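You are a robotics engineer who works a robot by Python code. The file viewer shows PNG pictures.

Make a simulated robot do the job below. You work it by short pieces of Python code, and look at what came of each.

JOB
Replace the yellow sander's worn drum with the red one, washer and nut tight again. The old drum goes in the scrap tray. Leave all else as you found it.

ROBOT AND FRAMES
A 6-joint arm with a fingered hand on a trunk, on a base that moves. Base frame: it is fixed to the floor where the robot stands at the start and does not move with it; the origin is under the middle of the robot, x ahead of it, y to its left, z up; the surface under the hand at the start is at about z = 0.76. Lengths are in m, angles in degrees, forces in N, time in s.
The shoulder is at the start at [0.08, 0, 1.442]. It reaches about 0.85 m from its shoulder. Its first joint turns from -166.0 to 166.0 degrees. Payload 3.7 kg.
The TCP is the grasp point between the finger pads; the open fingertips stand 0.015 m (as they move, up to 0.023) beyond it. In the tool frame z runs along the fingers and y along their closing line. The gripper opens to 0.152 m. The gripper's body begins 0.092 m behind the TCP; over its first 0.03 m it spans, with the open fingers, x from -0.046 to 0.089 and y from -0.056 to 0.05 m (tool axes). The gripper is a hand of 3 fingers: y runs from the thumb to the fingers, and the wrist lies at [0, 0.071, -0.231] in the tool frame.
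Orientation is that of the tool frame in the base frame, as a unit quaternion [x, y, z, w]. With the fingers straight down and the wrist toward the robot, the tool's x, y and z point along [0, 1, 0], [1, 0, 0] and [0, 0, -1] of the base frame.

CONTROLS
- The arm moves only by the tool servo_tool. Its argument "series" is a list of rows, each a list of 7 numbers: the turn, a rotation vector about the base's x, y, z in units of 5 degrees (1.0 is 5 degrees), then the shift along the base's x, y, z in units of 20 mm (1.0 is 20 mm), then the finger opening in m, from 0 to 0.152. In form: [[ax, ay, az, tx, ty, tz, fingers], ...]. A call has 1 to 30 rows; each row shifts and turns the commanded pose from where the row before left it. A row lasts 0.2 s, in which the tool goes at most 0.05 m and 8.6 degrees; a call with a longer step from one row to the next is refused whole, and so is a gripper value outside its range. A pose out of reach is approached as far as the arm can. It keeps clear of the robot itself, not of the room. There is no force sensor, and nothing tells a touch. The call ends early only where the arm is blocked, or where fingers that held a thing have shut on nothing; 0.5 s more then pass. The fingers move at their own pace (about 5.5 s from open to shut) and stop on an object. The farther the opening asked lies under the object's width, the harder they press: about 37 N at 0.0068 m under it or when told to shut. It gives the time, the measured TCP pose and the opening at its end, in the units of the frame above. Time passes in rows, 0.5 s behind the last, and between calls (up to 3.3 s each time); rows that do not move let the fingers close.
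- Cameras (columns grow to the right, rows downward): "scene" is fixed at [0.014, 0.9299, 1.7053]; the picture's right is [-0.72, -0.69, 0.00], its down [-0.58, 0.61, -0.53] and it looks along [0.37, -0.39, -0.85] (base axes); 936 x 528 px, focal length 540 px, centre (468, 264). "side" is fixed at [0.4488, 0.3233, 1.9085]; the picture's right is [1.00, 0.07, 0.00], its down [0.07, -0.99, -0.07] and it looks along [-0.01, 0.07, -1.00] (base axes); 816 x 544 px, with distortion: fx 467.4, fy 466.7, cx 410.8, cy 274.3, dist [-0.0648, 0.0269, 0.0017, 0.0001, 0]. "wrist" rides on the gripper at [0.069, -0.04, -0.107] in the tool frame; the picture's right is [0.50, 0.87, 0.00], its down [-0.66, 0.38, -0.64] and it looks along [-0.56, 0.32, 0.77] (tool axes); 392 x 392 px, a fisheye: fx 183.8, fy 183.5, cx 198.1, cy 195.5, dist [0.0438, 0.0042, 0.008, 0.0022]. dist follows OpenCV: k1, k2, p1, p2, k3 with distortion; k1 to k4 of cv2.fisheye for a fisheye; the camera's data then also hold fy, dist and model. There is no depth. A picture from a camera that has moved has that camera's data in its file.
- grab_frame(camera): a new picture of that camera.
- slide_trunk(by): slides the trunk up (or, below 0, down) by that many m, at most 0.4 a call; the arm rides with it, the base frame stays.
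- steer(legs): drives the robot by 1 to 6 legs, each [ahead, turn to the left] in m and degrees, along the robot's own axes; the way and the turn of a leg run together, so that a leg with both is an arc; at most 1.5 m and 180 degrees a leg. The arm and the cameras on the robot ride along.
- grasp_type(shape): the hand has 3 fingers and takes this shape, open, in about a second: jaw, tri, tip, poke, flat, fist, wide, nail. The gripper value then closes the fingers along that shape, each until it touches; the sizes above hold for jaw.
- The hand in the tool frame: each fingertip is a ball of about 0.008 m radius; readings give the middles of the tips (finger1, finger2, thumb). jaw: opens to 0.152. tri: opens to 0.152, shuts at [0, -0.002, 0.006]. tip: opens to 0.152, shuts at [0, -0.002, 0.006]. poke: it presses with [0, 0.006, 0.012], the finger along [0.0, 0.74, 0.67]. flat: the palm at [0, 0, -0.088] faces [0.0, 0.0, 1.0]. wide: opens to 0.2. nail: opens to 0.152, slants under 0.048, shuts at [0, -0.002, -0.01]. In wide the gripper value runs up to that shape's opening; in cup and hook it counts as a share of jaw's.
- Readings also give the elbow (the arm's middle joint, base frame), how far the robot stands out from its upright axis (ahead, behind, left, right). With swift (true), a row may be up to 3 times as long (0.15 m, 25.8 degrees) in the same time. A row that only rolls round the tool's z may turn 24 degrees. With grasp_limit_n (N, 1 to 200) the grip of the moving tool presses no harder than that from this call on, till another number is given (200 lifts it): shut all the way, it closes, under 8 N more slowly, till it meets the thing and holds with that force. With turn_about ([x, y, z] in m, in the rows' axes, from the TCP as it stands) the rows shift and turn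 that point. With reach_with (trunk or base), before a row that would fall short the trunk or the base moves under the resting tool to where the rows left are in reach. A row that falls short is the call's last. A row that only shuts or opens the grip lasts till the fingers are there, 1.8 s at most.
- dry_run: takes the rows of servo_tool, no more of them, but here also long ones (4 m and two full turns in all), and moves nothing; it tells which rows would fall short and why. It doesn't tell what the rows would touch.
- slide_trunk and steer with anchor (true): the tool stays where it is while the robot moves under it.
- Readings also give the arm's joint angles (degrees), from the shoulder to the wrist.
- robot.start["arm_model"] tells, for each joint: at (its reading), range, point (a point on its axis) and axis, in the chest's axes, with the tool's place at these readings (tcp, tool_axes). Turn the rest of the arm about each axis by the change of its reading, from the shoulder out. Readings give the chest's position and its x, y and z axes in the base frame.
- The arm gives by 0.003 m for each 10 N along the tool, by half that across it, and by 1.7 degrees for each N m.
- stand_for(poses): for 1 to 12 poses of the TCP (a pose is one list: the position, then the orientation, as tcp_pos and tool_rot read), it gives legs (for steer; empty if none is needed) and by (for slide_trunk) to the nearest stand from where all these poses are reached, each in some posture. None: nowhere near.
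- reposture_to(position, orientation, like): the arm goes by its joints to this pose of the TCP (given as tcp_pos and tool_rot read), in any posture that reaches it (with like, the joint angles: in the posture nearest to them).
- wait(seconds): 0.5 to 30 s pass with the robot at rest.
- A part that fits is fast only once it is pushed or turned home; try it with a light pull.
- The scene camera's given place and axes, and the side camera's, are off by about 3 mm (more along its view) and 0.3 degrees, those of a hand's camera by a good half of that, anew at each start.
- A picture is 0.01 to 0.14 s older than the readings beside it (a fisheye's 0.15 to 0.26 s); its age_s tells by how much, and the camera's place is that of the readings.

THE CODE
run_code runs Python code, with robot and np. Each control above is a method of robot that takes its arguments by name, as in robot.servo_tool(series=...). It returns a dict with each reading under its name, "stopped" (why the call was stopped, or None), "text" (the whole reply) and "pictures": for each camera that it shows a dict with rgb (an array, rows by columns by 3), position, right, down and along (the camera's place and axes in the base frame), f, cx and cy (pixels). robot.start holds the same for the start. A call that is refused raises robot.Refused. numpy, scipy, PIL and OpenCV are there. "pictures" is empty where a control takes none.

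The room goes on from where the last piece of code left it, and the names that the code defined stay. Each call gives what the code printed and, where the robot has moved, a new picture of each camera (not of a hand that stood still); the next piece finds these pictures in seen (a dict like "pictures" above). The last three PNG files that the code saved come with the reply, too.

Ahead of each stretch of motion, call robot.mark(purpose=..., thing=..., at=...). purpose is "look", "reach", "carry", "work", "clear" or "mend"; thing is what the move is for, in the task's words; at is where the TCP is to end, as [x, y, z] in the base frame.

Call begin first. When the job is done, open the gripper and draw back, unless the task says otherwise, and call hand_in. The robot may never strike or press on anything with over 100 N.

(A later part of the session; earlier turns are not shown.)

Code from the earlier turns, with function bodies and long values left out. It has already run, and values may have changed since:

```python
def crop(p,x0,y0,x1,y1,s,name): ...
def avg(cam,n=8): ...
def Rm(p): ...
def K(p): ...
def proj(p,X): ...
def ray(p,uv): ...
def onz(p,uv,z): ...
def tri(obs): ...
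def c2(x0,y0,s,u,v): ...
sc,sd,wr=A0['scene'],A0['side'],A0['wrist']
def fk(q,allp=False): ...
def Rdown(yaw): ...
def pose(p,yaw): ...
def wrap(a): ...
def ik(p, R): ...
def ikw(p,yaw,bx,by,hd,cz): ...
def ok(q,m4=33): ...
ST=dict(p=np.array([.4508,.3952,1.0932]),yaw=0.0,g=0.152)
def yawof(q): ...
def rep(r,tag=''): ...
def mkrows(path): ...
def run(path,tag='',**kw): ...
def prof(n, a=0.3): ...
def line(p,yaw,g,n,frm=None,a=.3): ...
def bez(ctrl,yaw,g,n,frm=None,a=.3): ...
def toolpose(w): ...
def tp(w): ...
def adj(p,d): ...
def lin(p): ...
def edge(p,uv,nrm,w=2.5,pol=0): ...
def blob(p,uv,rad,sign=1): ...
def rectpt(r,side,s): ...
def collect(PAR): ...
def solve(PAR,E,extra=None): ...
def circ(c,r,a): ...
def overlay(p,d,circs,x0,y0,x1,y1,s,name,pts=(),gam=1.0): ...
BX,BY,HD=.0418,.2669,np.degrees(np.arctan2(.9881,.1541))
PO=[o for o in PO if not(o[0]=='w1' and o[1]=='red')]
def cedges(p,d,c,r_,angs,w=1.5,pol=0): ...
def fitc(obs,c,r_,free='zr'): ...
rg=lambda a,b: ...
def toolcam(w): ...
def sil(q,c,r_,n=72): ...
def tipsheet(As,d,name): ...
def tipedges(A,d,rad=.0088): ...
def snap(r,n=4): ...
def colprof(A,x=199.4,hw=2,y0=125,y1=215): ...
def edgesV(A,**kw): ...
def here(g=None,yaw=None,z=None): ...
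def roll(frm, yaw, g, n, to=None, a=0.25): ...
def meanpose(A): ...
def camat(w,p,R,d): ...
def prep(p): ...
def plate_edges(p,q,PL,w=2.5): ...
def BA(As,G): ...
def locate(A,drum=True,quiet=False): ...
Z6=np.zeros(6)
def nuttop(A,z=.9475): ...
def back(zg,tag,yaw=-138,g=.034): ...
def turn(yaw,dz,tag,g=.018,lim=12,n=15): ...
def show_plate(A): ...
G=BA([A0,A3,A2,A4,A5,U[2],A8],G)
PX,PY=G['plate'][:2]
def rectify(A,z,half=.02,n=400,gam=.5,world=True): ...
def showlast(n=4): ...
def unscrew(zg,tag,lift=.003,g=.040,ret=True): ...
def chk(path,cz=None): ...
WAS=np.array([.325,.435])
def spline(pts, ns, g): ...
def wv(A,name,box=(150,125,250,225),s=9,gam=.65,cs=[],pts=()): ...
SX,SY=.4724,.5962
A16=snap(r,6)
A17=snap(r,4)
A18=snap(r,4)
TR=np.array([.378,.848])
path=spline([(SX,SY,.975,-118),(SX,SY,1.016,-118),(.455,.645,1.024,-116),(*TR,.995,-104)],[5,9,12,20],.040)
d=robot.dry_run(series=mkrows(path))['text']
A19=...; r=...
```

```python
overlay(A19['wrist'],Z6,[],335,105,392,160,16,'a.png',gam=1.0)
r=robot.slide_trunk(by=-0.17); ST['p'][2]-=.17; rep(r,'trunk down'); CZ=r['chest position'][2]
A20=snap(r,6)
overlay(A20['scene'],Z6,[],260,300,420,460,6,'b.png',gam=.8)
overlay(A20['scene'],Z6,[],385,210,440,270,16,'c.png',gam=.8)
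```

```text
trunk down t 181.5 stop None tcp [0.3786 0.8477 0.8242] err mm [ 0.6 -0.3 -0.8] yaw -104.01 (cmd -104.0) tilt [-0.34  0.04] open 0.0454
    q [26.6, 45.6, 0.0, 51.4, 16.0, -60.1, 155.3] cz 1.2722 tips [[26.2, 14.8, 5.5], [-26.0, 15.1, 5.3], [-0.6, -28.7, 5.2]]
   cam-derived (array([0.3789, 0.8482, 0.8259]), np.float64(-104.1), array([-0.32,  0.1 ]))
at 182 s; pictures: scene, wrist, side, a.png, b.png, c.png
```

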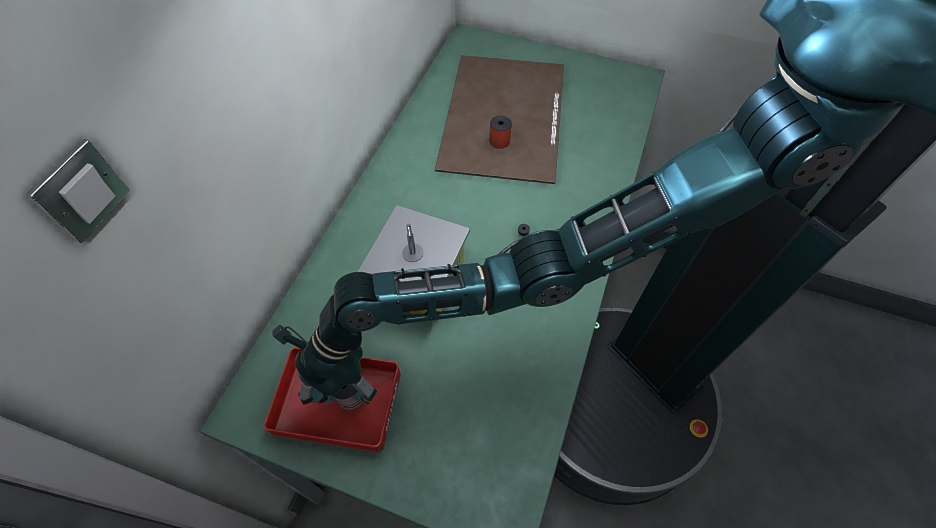

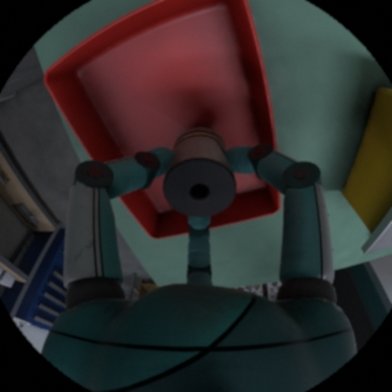

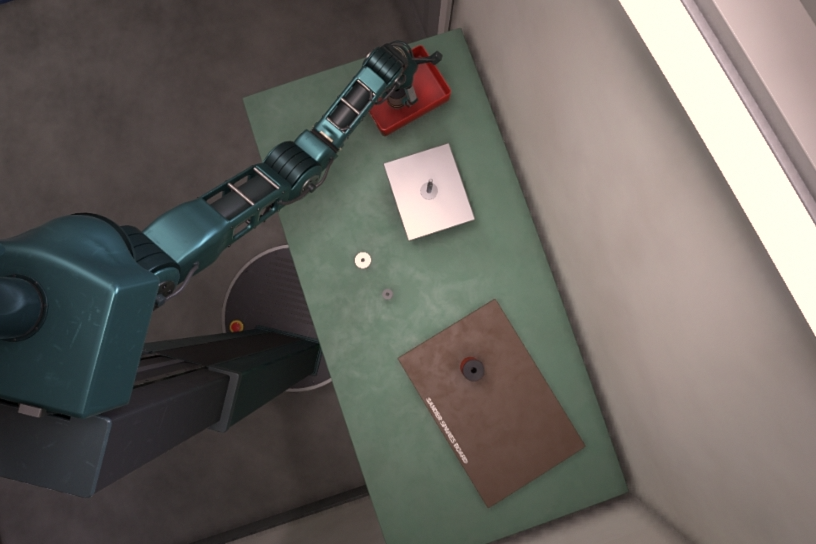

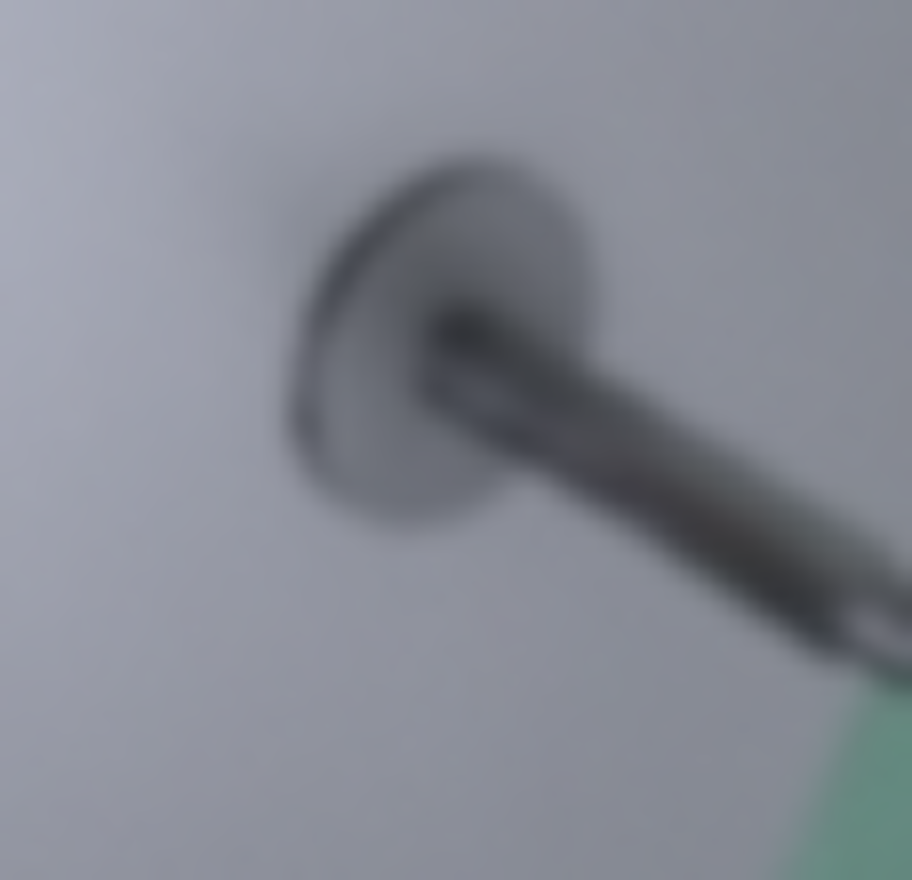

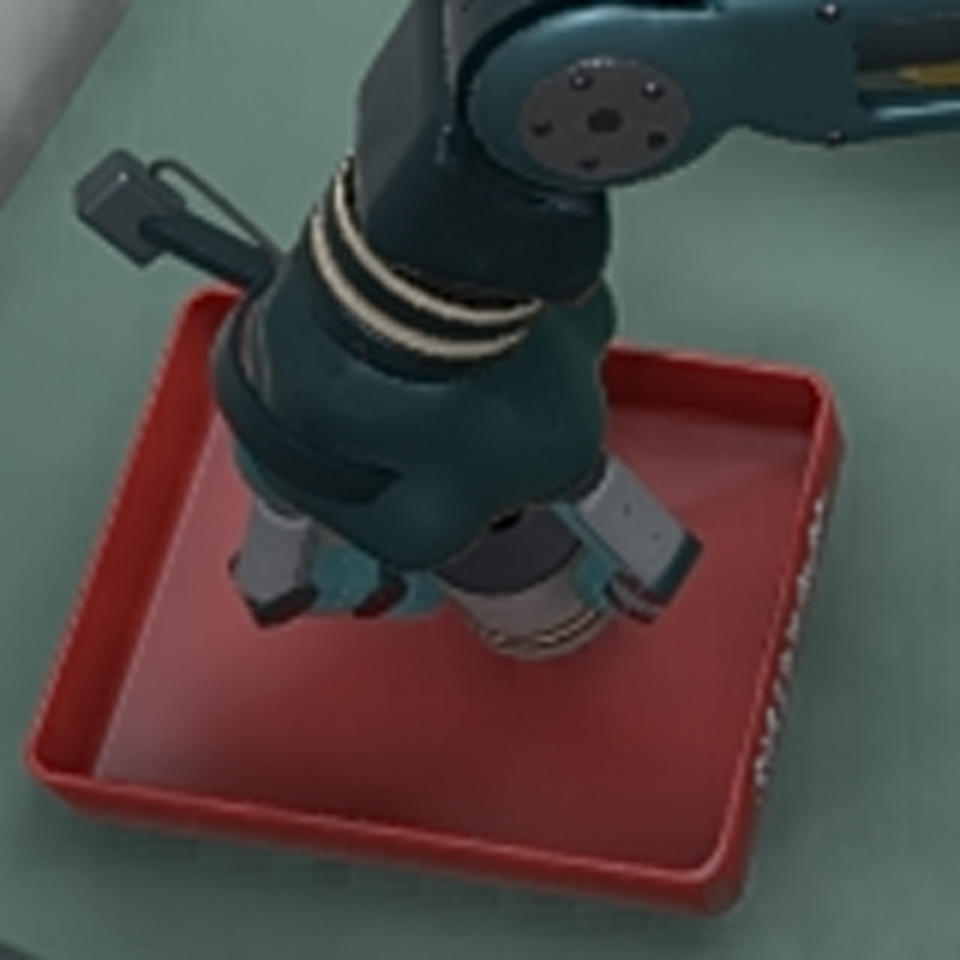

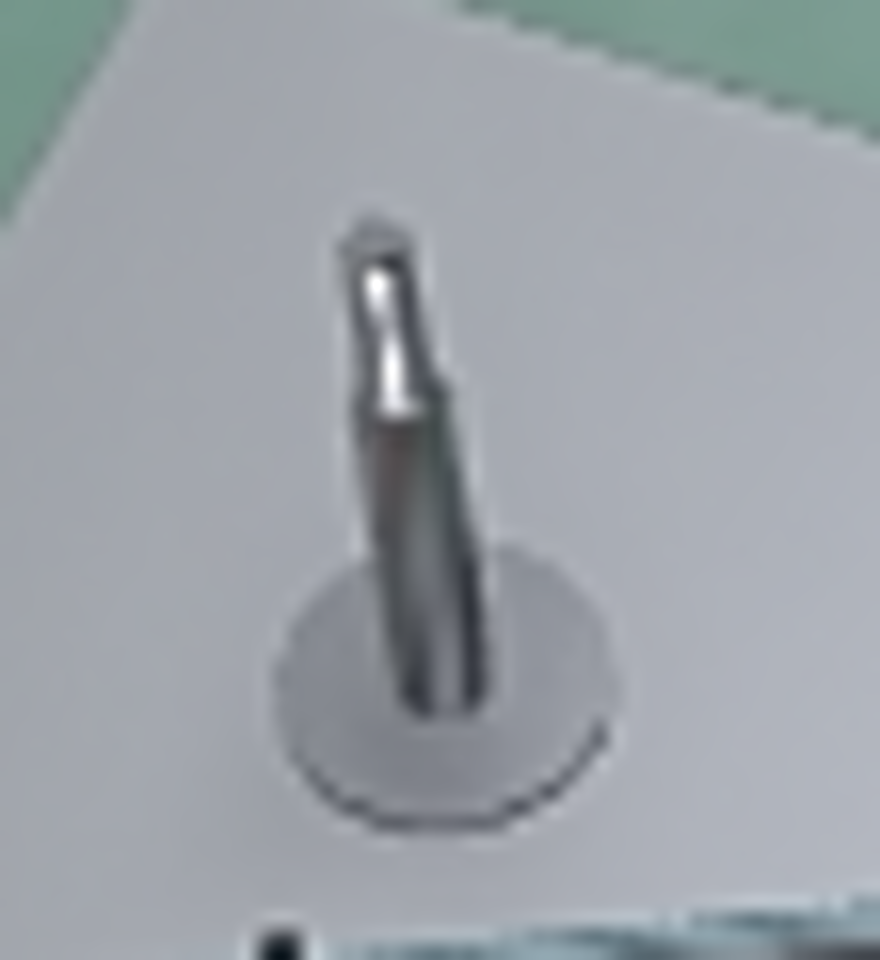

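```python
path=line([*TR,.8125],-104,.040,4); path+=[path[-1]]
r=run(path,'old down')
robot.mark(purpose='clear',thing='worn drum',at=[float(TR[0]),float(TR[1]),0.86])
r=run([here(.068)],'release old'); A21=snap(r,4)
overlay(A21['scene'],Z6,[],260,300,420,460,6,'b.png',gam=.8)
RX,RY,RZ=G['red']
for y in (-118,-125,-130,-140): print(y,ikw([RX,RY,.815],y,BX,BY,HD,CZ))
path=spline([(*TR,.853,-104),(.368,.785,.945,-112),(.37,.56,.975,-131),(.52,.29,.92,-133),(RX,RY,.865,-133),(RX,RY,.85,-133)],[3,7,13,21,25,27],.070); path+=[path[-1]]
chk(path); print(np.array(path).round(3)); print(robot.dry_run(series=mkrows(path))['text'])
```

```text
old down t 183.0 stop None tcp [0.3792 0.8491 0.8115] err mm [ 1.2  1.1 -1. ] yaw -103.90 (cmd -104.0) tilt [-0.33  0.16] open 0.0454
    q [26.6, 46.0, 0.0, 48.0, 16.6, -57.1, 154.3] cz 1.2722 tips [[26.2, 14.8, 5.5], [-26.0, 15.1, 5.3], [-0.6, -28.7, 5.2]]
release old t 184.4 stop None tcp [0.3791 0.8472 0.8125] err mm [ 1.1 -0.8  0. ] yaw -103.90 (cmd -104.0) tilt [-0.33  0.16] open 0.0685
    q [26.6, 46.0, 0.0, 47.9, 16.5, -57.1, 154.3] cz 1.2722 tips [[36.0, 21.2, 6.3], [-36.3, 21.7, 6.2], [0.1, -41.3, 5.8]]
   cam-derived (array([0.3785, 0.8493, 0.8119]), np.float64(-104.09), array([-0.18,  0.08]))
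-118 [103.60189959  57.3225948    0.          24.4971555   40.49121683 -80.20339366  88.91798375]
-125 [103.46129591  52.39542897   0.          35.15450875  39.55915095 -80.01079086  98.18319888]
-130 [103.29194089  50.00016964   0.          40.19245453  38.59831543 -78.80146917 103.95885285]
-140 [102.77934123  46.29129438   0.          47.81827687  35.7517286  -75.55445902 114.96493353]
qmin [  26.   23.    0.   51.    8. -120.  112.] qmax [103.  49.   0. 134.  37. -59. 173.] max step 0.0446 4.1 dq 13.8
[[   0.378    0.848    0.819 -104.       0.07 ]
 [   0.378    0.848    0.835 -104.       0.07 ]
 [   0.378    0.848    0.853 -104.       0.07 ]
 [   0.376    0.842    0.875 -104.797    0.07 ]
 [   0.373    0.827    0.903 -106.792    0.07 ]
 [   0.37     0.807    0.929 -109.391    0.07 ]
 [   0.368    0.785    0.945 -112.       0.07 ]
 [   0.368    0.758    0.953 -115.018    0.07 ]
 [   0.368    0.723    0.96  -118.858    0.07 ]
 [   0.369    0.683    0.966 -122.949    0.07 ]
 [   0.369    0.64     0.971 -126.718    0.07 ]
 [   0.369    0.598    0.974 -129.593    0.07 ]
 [   0.37     0.56     0.975 -131.       0.07 ]
 [   0.375    0.524    0.974 -131.456    0.07 ]
 [   0.387    0.488    0.97  -131.856    0.07 ]
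 [   0.404    0.452    0.964 -132.199    0.07 ]
 [   0.426    0.417    0.957 -132.483    0.07 ]
 [   0.449    0.383    0.949 -132.707    0.07 ]
 [   0.474    0.35     0.939 -132.869    0.07 ]
 [   0.498    0.319    0.93  -132.967    0.07 ]
 [   0.52     0.29     0.92  -133.       0.07 ]
 [   0.545    0.26     0.908 -133.       0.07 ]
 [   0.573    0.228    0.892 -133.       0.07 ]
 [   0.595    0.204    0.877 -133.       0.07 ]
 [   0.605    0.194    0.865 -133.       0.07 ]
 [   0.605    0.194    0.855 -133.       0.07 ]
 [   0.605    0.194    0.85  -133.       0.07 ]
 [   0.605    0.194    0.85  -133.       0.07 ]]
would fall short: row 11, 14, 16 (row 11: joint 6 at its end (1 is at the shoulder); short by 0.021 m and 3.0 degrees; another posture of the arm reaches the last pose; with reach_with the robot looks for a place from which the rows are in reach)
fingertips at the last pose, as now bent (base frame): [[0.618, 0.154, 0.843], [0.565, 0.204, 0.843], [0.635, 0.225, 0.843]]
at 184 s; pictures: scene, wrist, side, b.png
```

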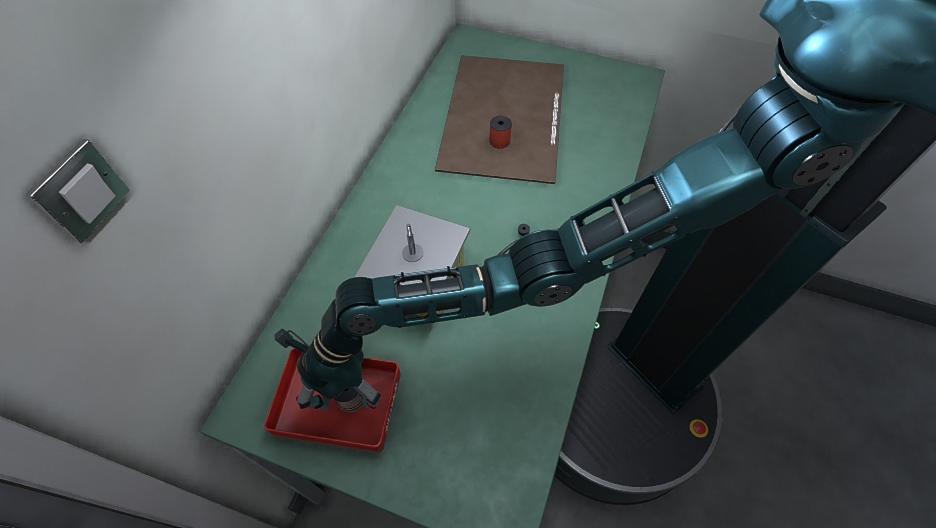

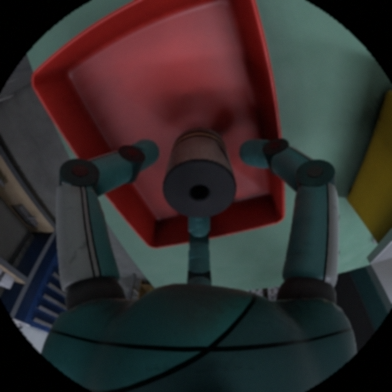

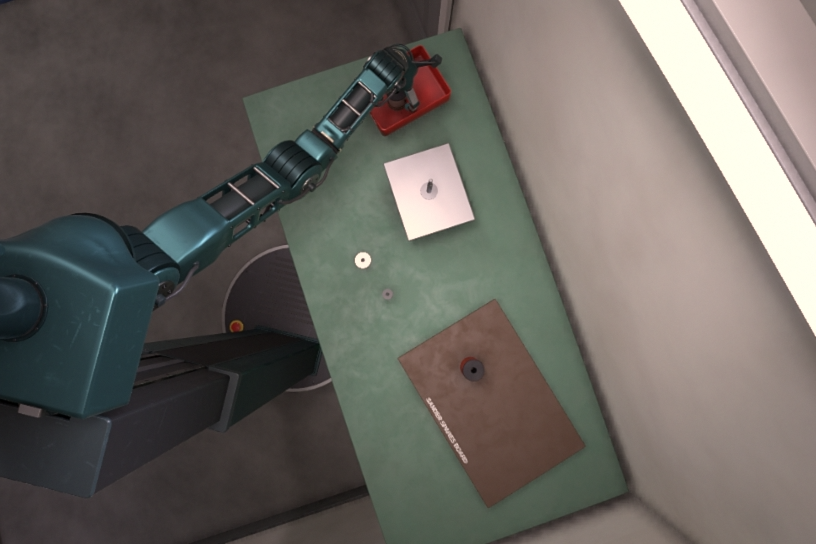

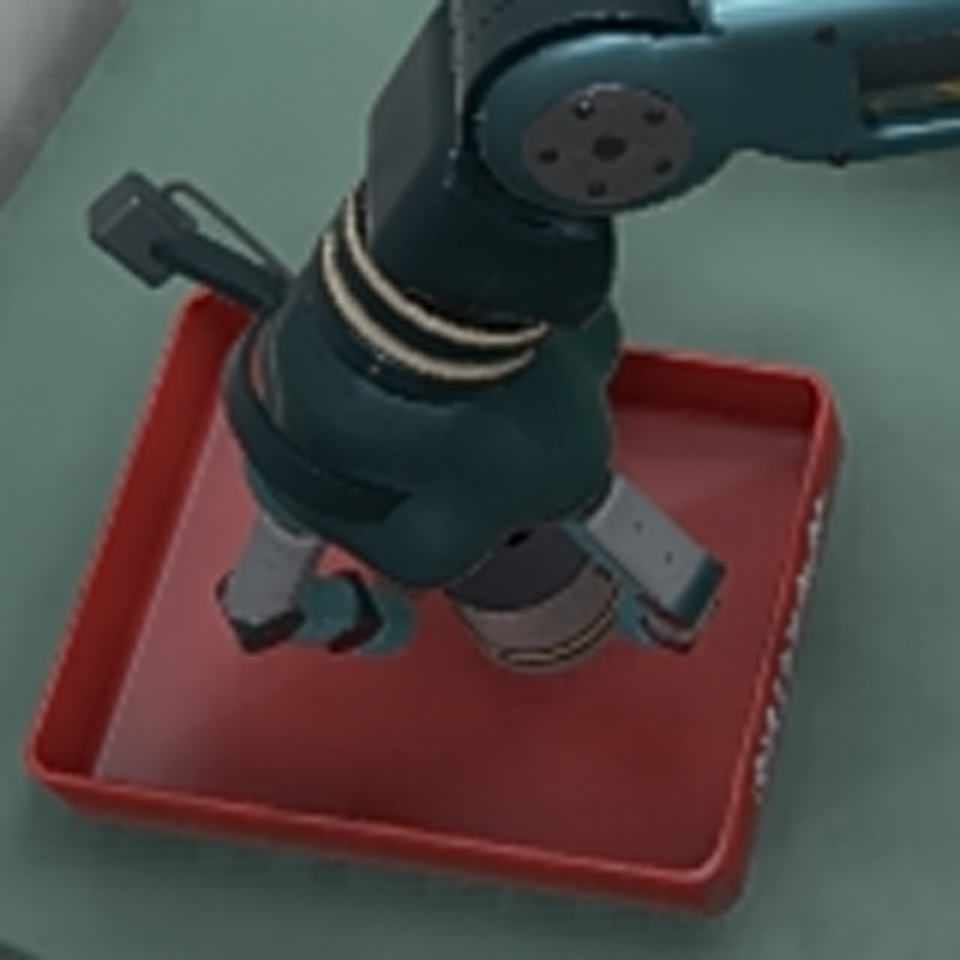

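```python
path=spline([(*TR,.853,-104),(.405,.785,.975,-109),(.51,.58,1.005,-128),(.585,.32,.94,-135),(RX,RY,.87,-135),(RX,RY,.85,-135)],[3,8,14,21,26,28],.070); path+=[path[-1]]
chk(path); d=robot.dry_run(series=mkrows(path))['text']; print(d)
Pn=np.array(path); print([(round(np.hypot(w[0]-PX,w[1]-PY),3),round(w[2],3)) for w in Pn if np.hypot(w[0]-PX,w[1]-PY)<.2])
if d.startswith('every') and np.linalg.norm(np.diff(Pn[:,:3],axis=0),axis=1).max()<.05:
    robot.mark(purpose='reach',thing='red drum',at=[float(RX),float(RY),0.815])
    r=run(path,'over red'); A22=snap(r,6); A22['side']=avg('side',4); A22['pose']=meanpose(A22); A22['cam']=camat(A22['wrist'],*A22['pose'],G['wrist'])
    wv(A22,'a.png',box=(130,90,270,230),s=7,gam=.6,cs=[((RX,RY,RZ),.025),((RX,RY,RZ),.0065),((RX,RY,RZ-.06),.025)])
```

```text
qmin [  26.   42.    0.   51.   14. -106.  114.] qmax [103.  48.   0.  99.  37. -59. 164.] max step 0.0444 3.9 dq 6.9
every row is in reach
fingertips at the last pose, as now bent (base frame): [[0.617, 0.154, 0.843], [0.565, 0.206, 0.843], [0.636, 0.224, 0.843]]
[(np.float64(0.175), np.float64(0.983)), (np.float64(0.141), np.float64(0.99)), (np.float64(0.101), np.float64(0.996)), (np.float64(0.061), np.float64(1.001)), (np.float64(0.03), np.float64(1.004)), (np.float64(0.041), np.float64(1.005)), (np.float64(0.073), np.float64(1.003)), (np.float64(0.112), np.float64(0.997)), (np.float64(0.152), np.float64(0.988)), (np.float64(0.192), np.float64(0.977))]
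over red t 190.4 stop None tcp [0.6056 0.1934 0.8486] err mm [ 0.6 -0.9 -1.4] yaw -135.03 (cmd -135.0) tilt [-0.06  0.15] open 0.0713
    q [103.1, 48.0, 0.0, 51.9, 36.6, -83.5, 114.3] cz 1.2722 tips [[36.3, 21.3, 6.4], [-36.9, 22.9, 6.1], [0.3, -42.8, 6.6]]
   cam-derived (array([0.6044, 0.1947, 0.851 ]), np.float64(-134.95), array([-0.3 ,  0.28]))
at 190 s; pictures: scene, wrist, side, a.png
```

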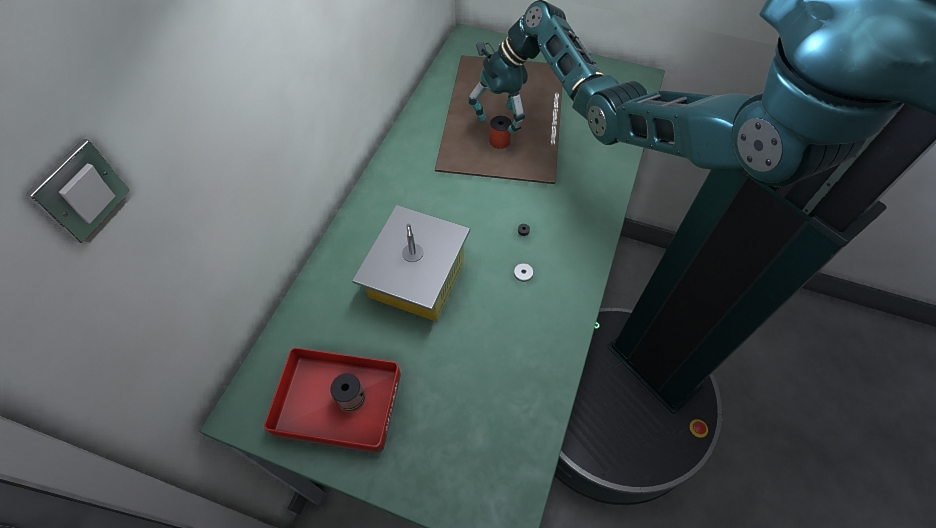

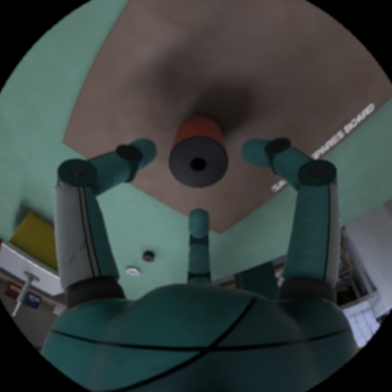

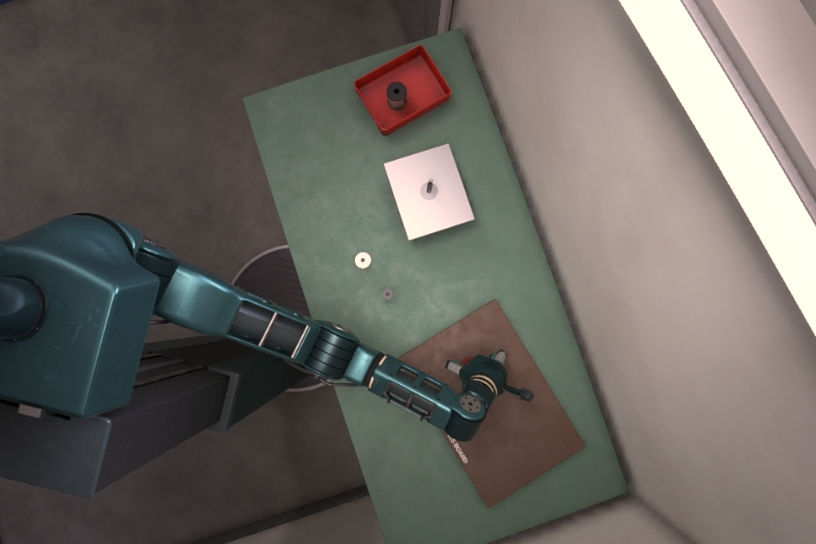

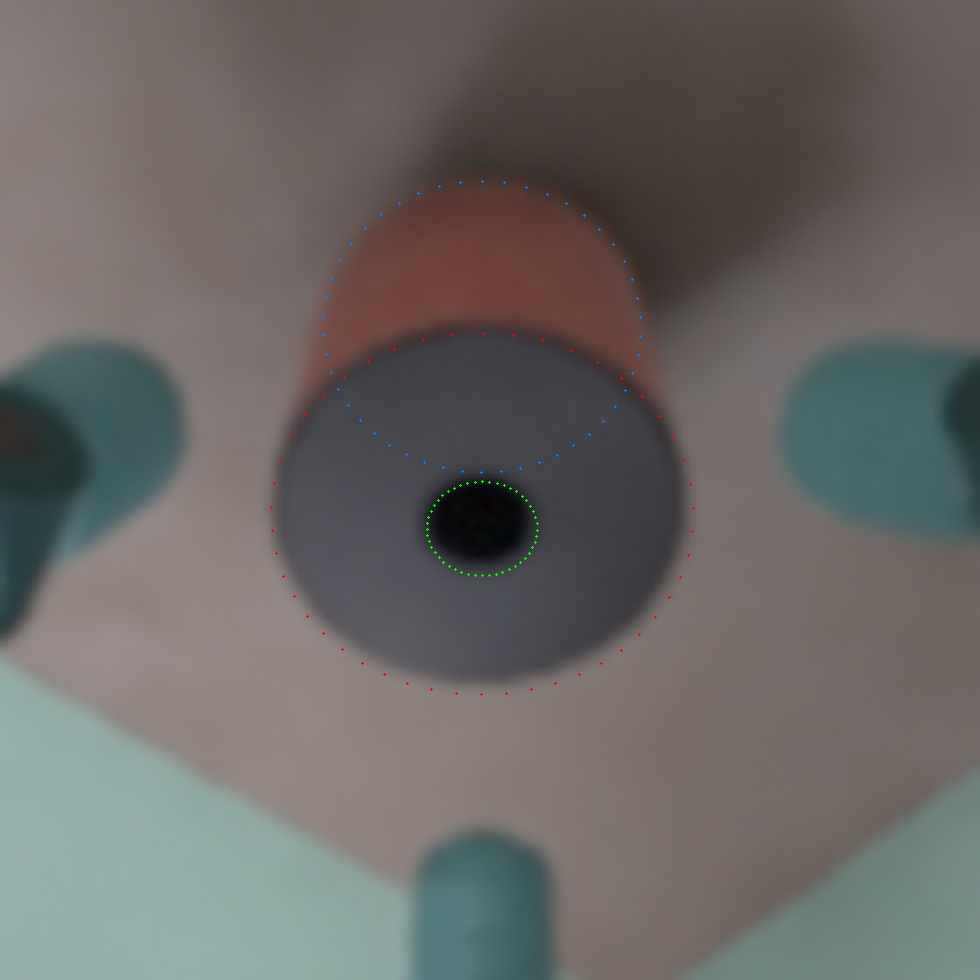

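```python
def intool(A,c,r_,free='xyz',angs=None,w=2.5,pol=0):
    # circle fit in a level frame fixed to the TCP (z up)
    prep(A['wrist']); q=camat(A['wrist'],np.zeros(3),Rdown(A['st']['yaw']),G['wrist']); v=np.r_[c,r_]
    for it in range(3):
        o=[cedges(q,Z6,v[:3],v[3],angs or rg(0,354),w=w if it==0 else 1.5,pol=pol)]; out=fitc(o,v[:3],v[3],free); v=out[0].copy()
    return out
ang=rg(-156,156)
print('old on spindle',intool(A17,(0,0,.009),.025,angs=ang),A17['pose'][0])
print('old held',intool(A18,(0,0,.010),.025,angs=ang))
print('old held',intool(A19,(0,0,.010),.025,angs=ang))
print('old in tray',intool(A21,(0,0,.010),.025,angs=ang))
print('red',intool(A22,(0,0,-.026),.025))
prep(A22['wrist']); hw=blob(A22['wrist'],(198,163.5),12,-1)
X,e=tri([(A22['cam'],hw),(adj(sc,G['scene']),PO[1][2]),(adj(sd,G['side']),PO[3][2])]); print(X,e,A22['pose'][0])
```

```text
old on spindle (array([ 0.0005, -0.0008,  0.0097,  0.025 ]), 0.15, 51) [0.47255647 0.59701783 0.91180215]
old held (array([ 0.001 , -0.0004,  0.0105,  0.025 ]), 0.15, 52)
old held (array([0.0014, 0.0001, 0.011 , 0.025 ]), 0.12, 53)
old in tray (array([ 0.0012, -0.    ,  0.0118,  0.025 ]), 0.17, 52)
red (array([ 0.0008,  0.0003, -0.0256,  0.025 ]), 0.08, 60)
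[0.60548211 0.19412839 0.82512054] [array([0.37, 0.4 ]), array([-0.08,  0.13]), array([0.16, 0.03])] [0.60499324 0.19405006 0.84980368]
at 190 s; pictures: none, as the robot has not moved
```

```python
RX,RY=.6052,.1944
path=line([RX,RY,.8145],-135,.062,6); path+=[path[-1][:4]+(.040,)]*3
r=run(path,'grip red',grasp_limit_n=15); A23=snap(r,4); A23['pose']=meanpose(A23); A23['cam']=camat(A23['wrist'],*A23['pose'],G['wrist'])
print(intool(A23,(0,0,.010),.025,angs=ang))
wv(A23,'a.png',box=(120,100,280,245),s=6,gam=.6)
```

```text
grip red t 193.4 stop None tcp [0.6062 0.1932 0.8119] err mm [ 1.  -1.2 -2.6] yaw -135.03 (cmd -135.0) tilt [-0.06  0.15] open 0.0469
    q [103.0, 48.6, 0.0, 42.7, 37.5, -76.5, 109.1] cz 1.2722 tips [[25.0, 14.0, 5.2], [-26.2, 15.3, 4.7], [0.8, -30.2, 4.7]]
   cam-derived (array([0.6063, 0.1947, 0.8119]), np.float64(-135.05), array([-0.14,  0.24]))
(array([0.0012, 0.0003, 0.0146, 0.025 ]), 0.17, 47)
at 193 s; pictures: scene, wrist, side, a.png
```

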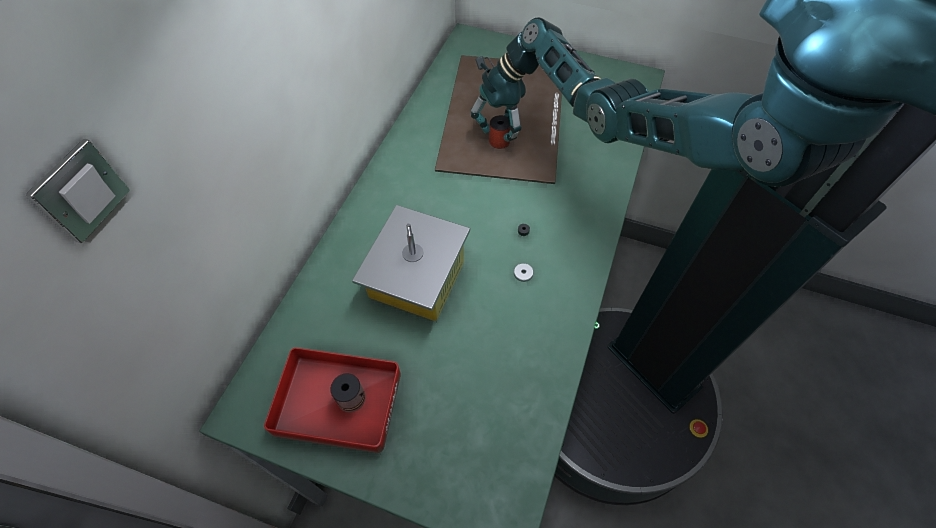

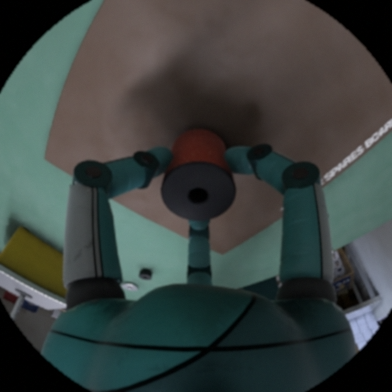

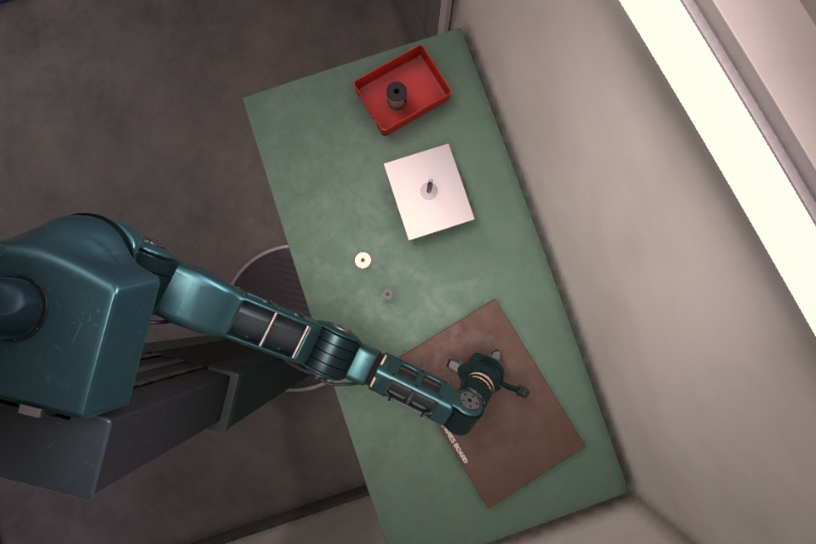

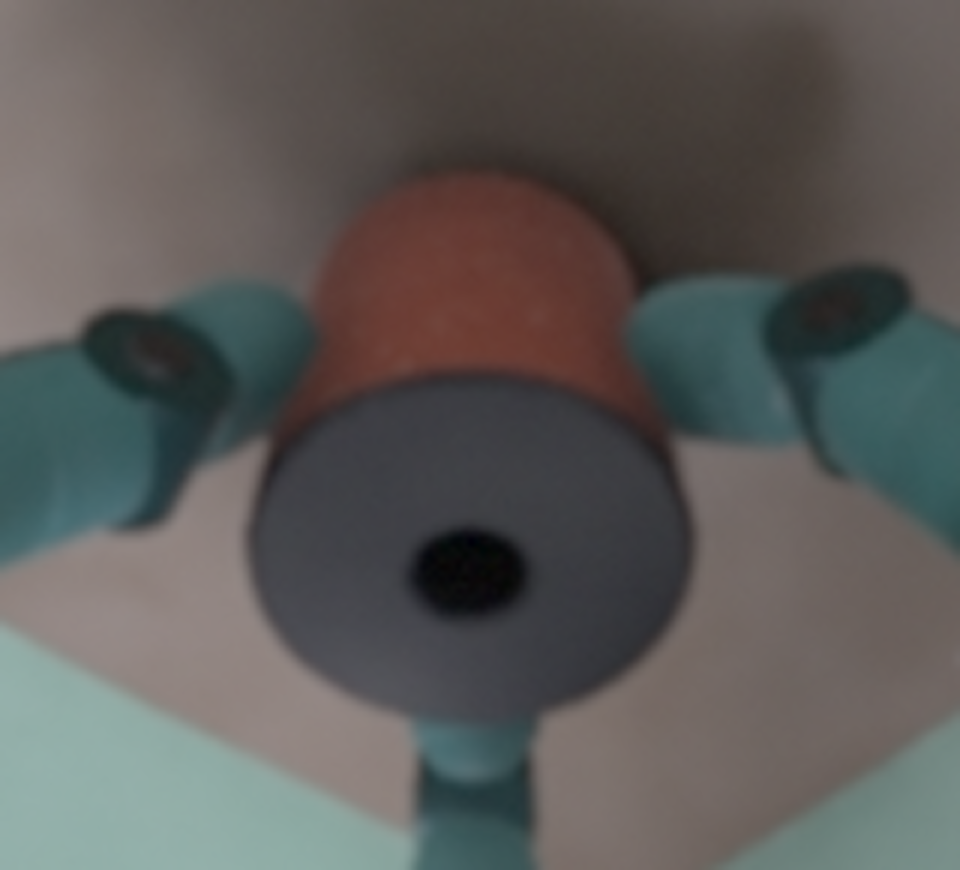

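```python
robot.mark(purpose='carry',thing='red drum',at=[SX,SY,0.908])
r=robot.slide_trunk(by=0.175); ST['p'][2]+=.175; rep(r,'trunk up'); CZ=r['chest position'][2]
path=spline([(.545,.41,1.02,-127),(SX,SY,1.018,-118),(SX,SY,1.004,-118)],[7,15,18],.040); path+=[path[-1]]*2
chk(path); d=robot.dry_run(series=mkrows(path))['text']; print(d)
if d.startswith('every') and not r['stopped']:
    r=run(path,'red over spindle'); A24=snap(r,8); A24['side']=avg('side',6); locate(A24,drum=False)
    print(intool(A24,(0,0,.014),.025,angs=ang))
    wv(A24,'a.png',box=(120,90,280,235),s=6,gam=.7)
    overlay(A24['scene'],Z6,[],370,170,445,270,10,'c.png',gam=.7)
```

```text
trunk up t 196.2 stop None tcp [0.6057 0.1951 0.9879] err mm [ 0.5  0.7 -1.6] yaw -135.03 (cmd -135.0) tilt [-0.06  0.15] open 0.0471
    q [102.9, 48.6, 0.0, 42.7, 37.5, -76.4, 109.1] cz 1.447 tips [[25.0, 14.0, 5.2], [-26.2, 15.3, 4.7], [0.8, -30.2, 4.7]]
qmin [ 55.  25.   0.  48.  22. -89. 111.] qmax [102.  46.   0.  93.  37. -78. 149.] max step 0.043 1.5 dq 8.8
every row is in reach
fingertips at the last pose, as now bent (base frame): [[0.489, 0.572, 0.998], [0.444, 0.595, 0.998], [0.488, 0.623, 0.998]]
red over spindle t 200.7 stop None tcp [0.4737 0.5964 1.0027] err mm [ 1.3  0.2 -1.3] yaw -118.35 (cmd -118.0) tilt [-0.36 -0.03] open 0.0473
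    q [55.1, 25.6, 0.0, 89.5, 22.4, -81.6, 147.9] cz 1.447 tips [[25.0, 14.0, 5.2], [-26.2, 15.3, 4.7], [0.8, -30.2, 4.7]]
   cam-derived (array([0.4731, 0.5963, 1.0018]), np.float64(-118.35), array([-0.29,  0.05]))
   pose [0.4732 0.5964 1.0021] minus cmd [ 0.8  0.2 -1.9] tilt [-0.32  0.03]
(array([0.0006, 0.0008, 0.0144, 0.025 ]), 0.13, 50)
at 201 s; pictures: scene, wrist, side, a.png, c.png
```

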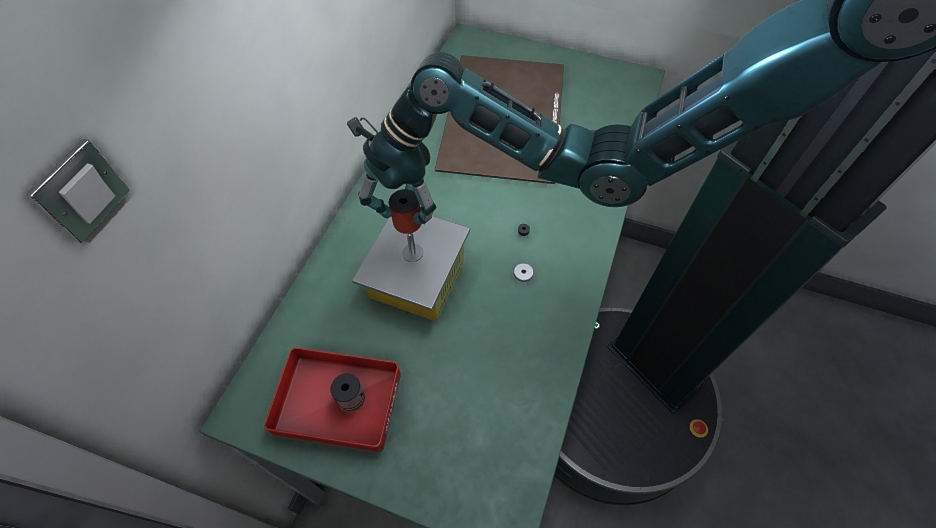

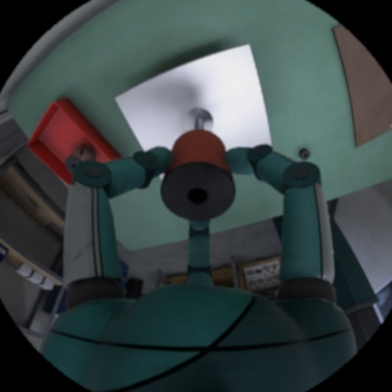

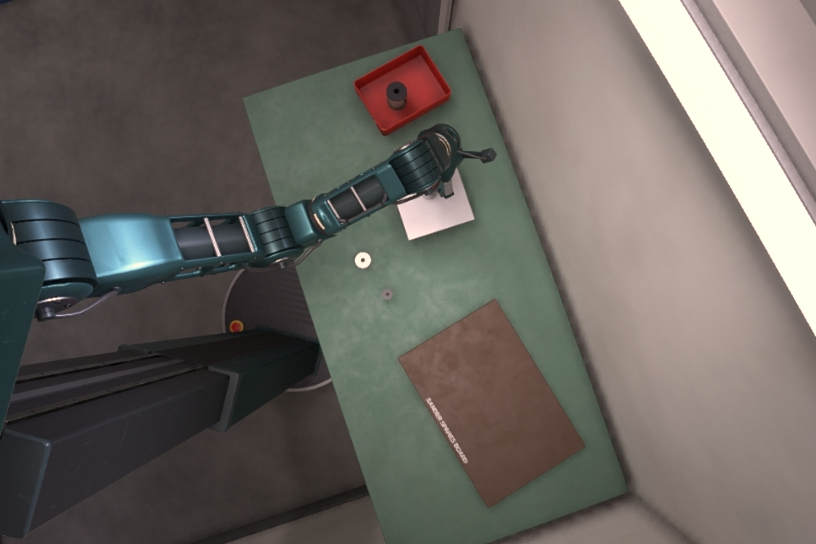

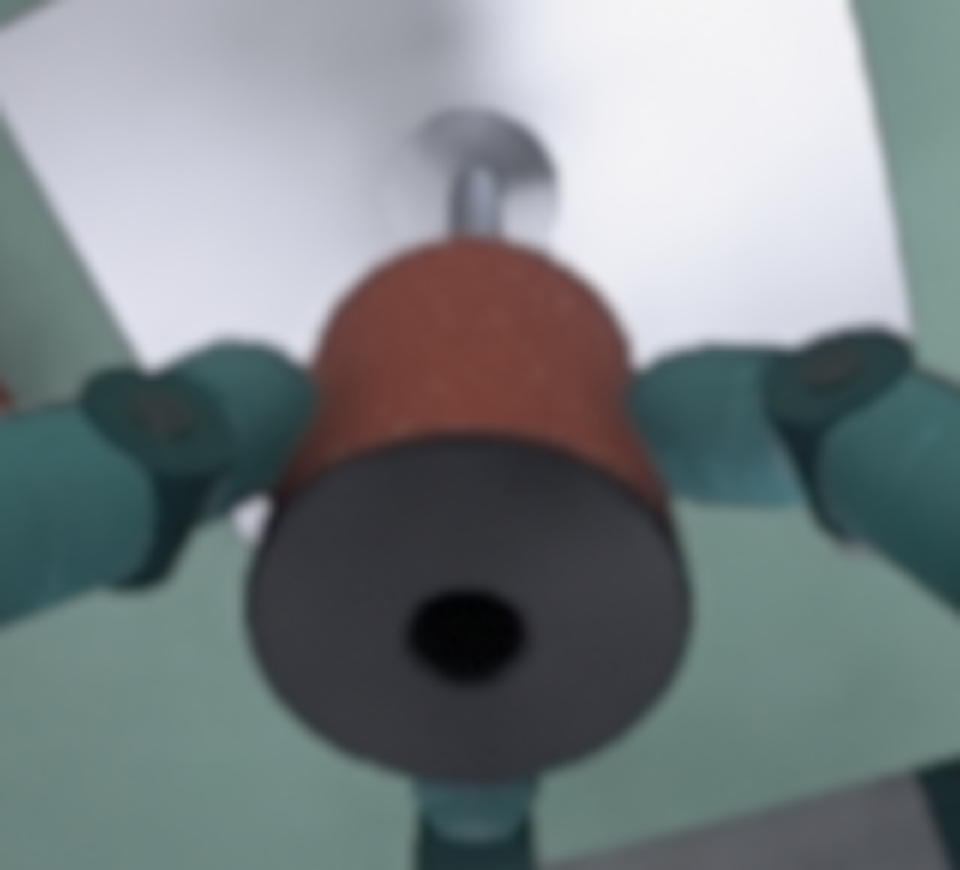

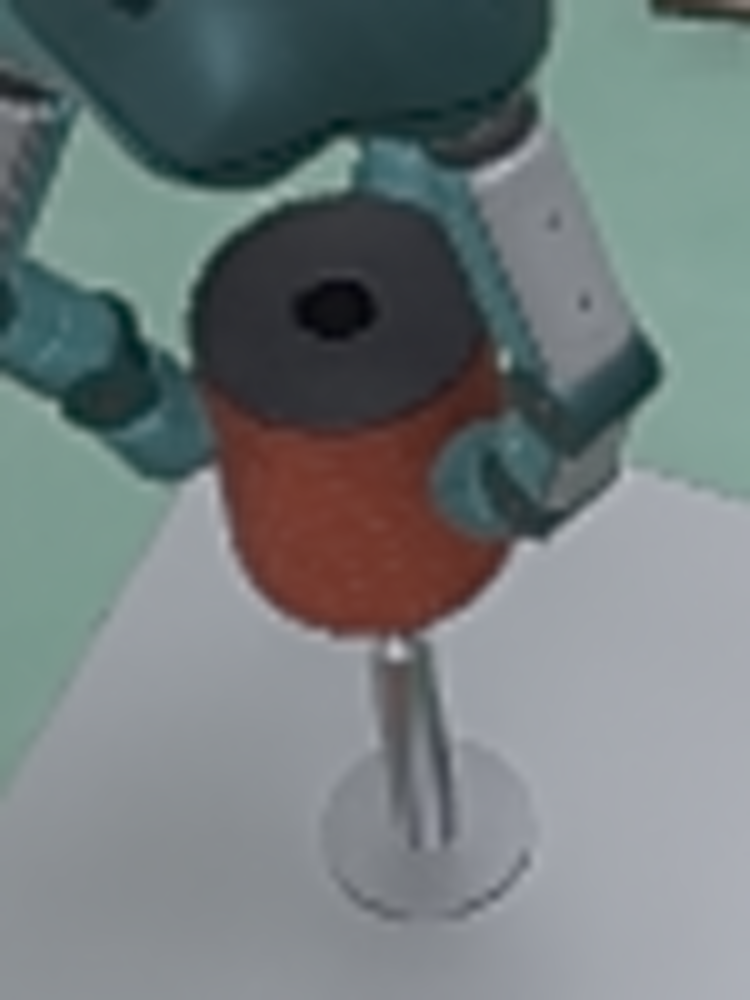

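```python
def drumfit(A,zt):
    prep(A['scene']); qs=adj(A['scene'],G['scene']); qw=A['cam']
    t=np.array([PX+.001,PY+.001,zt]); b=t-[0,0,.06]
    for it in range(3):
        ot=[cedges(qw,Z6,t,.025,ang,w=2),cedges(qs,Z6,t,.025,rg(-150,60),w=1.5)]
        vt=fitc(ot,t,.025,'xyzr'); t=vt[0][:3]
        ob=[cedges(qw,Z6,b,.025,rg(-72,72),w=2,pol=1),cedges(qs,Z6,b,.025,rg(-78,60),w=1.5,pol=1)]
        vb=fitc(ob,b,.025,'xyzr'); b=vb[0][:3]
    print('top',vt,((t[:2]-[PX,PY])*1e3).round(1)); print('bottom',vb,((b[:2]-[PX,PY])*1e3).round(1))
    hw=blob(A['wrist'],proj(qw,t)[0],14,-1); hs=blob(A['scene'],proj(qs,t)[0],6,-1); X,e=tri([(qw,hw),(qs,hs)]); print('hole',X.round(4),((X[:2]-[PX,PY])*1e3).round(1),e)
    return t,b
t_,b_=drumfit(A24,1.0165)
# has the sander moved?
q=adj(A22['scene'],G['scene']); prep(A22['scene']); pe=plate_edges(A22['scene'],q,G['plate']); pe0=plate_edges(sc,q,G['plate'])
for E_ in (pe0,pe): print([(s_,round(float(np.median(((proj(q,rectpt(G['plate'],s_,o[:,0]))-o[:,1:3])*o[:,3:5]).sum(1))),2)) for s_,o in E_])
print('flange',fitc([cedges(adj(A24['scene'],G['scene']),Z6,(PX,PY,.861),.02,rg(-80,80)),cedges(A24['cam'],Z6,(PX,PY,.861),.02,rg(-110,30))],(PX,PY,.861),.02,'xyzr'))
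```

```text
top (array([0.4729, 0.5971, 1.0153, 0.0253]), 0.17, 86) [0.3 0.9]
bottom (array([0.4728, 0.5967, 0.9578, 0.0245]), 0.13, 49) [0.2 0.5]
hole [0.4731 0.5977 1.0165] [0.5 1.5] [array([-0.38, -0.16]), array([ 0.14, -0.09])]
[(0, 0.07), (1, 0.02), (2, -0.08), (3, -0.02)]
[(0, 0.14), (1, 0.06), (2, -0.07), (3, 0.13)]
flange (array([0.4724, 0.5966, 0.8605, 0.0202]), 0.22, 51)
at 201 s; pictures: none, as the robot has not moved
```

```python
DX,DY=SX-.0003,SY-.0006
def down(z,n,tag,g=None):
    path=line([DX,DY,z],ST['yaw'],ST['g'] if g is None else g,n)
    r=run(path,tag); A=snap(r,3); A['pose']=meanpose(A); A['cam']=camat(A['wrist'],*A['pose'],G['wrist'])
    e=A['pose'][0][2]-z; print('   z err mm',round(e*1e3,1)); return A,e
A,e=down(.990,5,'onto tip'); v=intool(A,(0,0,.014),.025,angs=ang); print(v)
if e<.0008 and v[0][2]<.016:
    A,e=down(.958,8,'over step'); v=intool(A,(0,0,.014),.025,angs=ang); print(v)
A25=A
wv(A25,'a.png',box=(120,90,280,235),s=6,gam=.7)
overlay(A25['scene'],Z6,[],370,170,445,270,10,'c.png',gam=.7)
```

```text
onto tip t 202.2 stop None tcp [0.473  0.5958 0.9899] err mm [ 0.9  0.2 -0.1] yaw -118.35 (cmd -118.0) tilt [-0.36 -0.03] open 0.0472
    q [55.2, 24.8, 0.0, 87.8, 22.6, -79.4, 146.9] cz 1.447 tips [[25.0, 14.0, 5.2], [-26.2, 15.3, 4.7], [0.8, -30.2, 4.7]]
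   cam-derived (array([0.473 , 0.596 , 0.9891]), np.float64(-118.37), array([-0.27,  0.05]))
   z err mm -0.5
(array([0.0005, 0.0007, 0.0143, 0.025 ]), 0.12, 50)
over step t 204.3 stop None tcp [0.4726 0.5947 0.9566] err mm [ 0.5 -0.9 -1.4] yaw -118.35 (cmd -118.0) tilt [-0.22  0.06] open 0.0472
    q [55.2, 23.5, 0.0, 82.6, 23.2, -73.4, 144.3] cz 1.4471 tips [[25.0, 14.0, 5.2], [-26.2, 15.3, 4.7], [0.8, -30.2, 4.7]]
   cam-derived (array([0.4707, 0.5952, 0.958 ]), np.float64(-118.33), array([-0.25,  0.1 ]))
   z err mm -0.7
(array([0.0003, 0.0007, 0.0141, 0.025 ]), 0.07, 49)
at 204 s; pictures: scene, wrist, side, a.png, c.png
```

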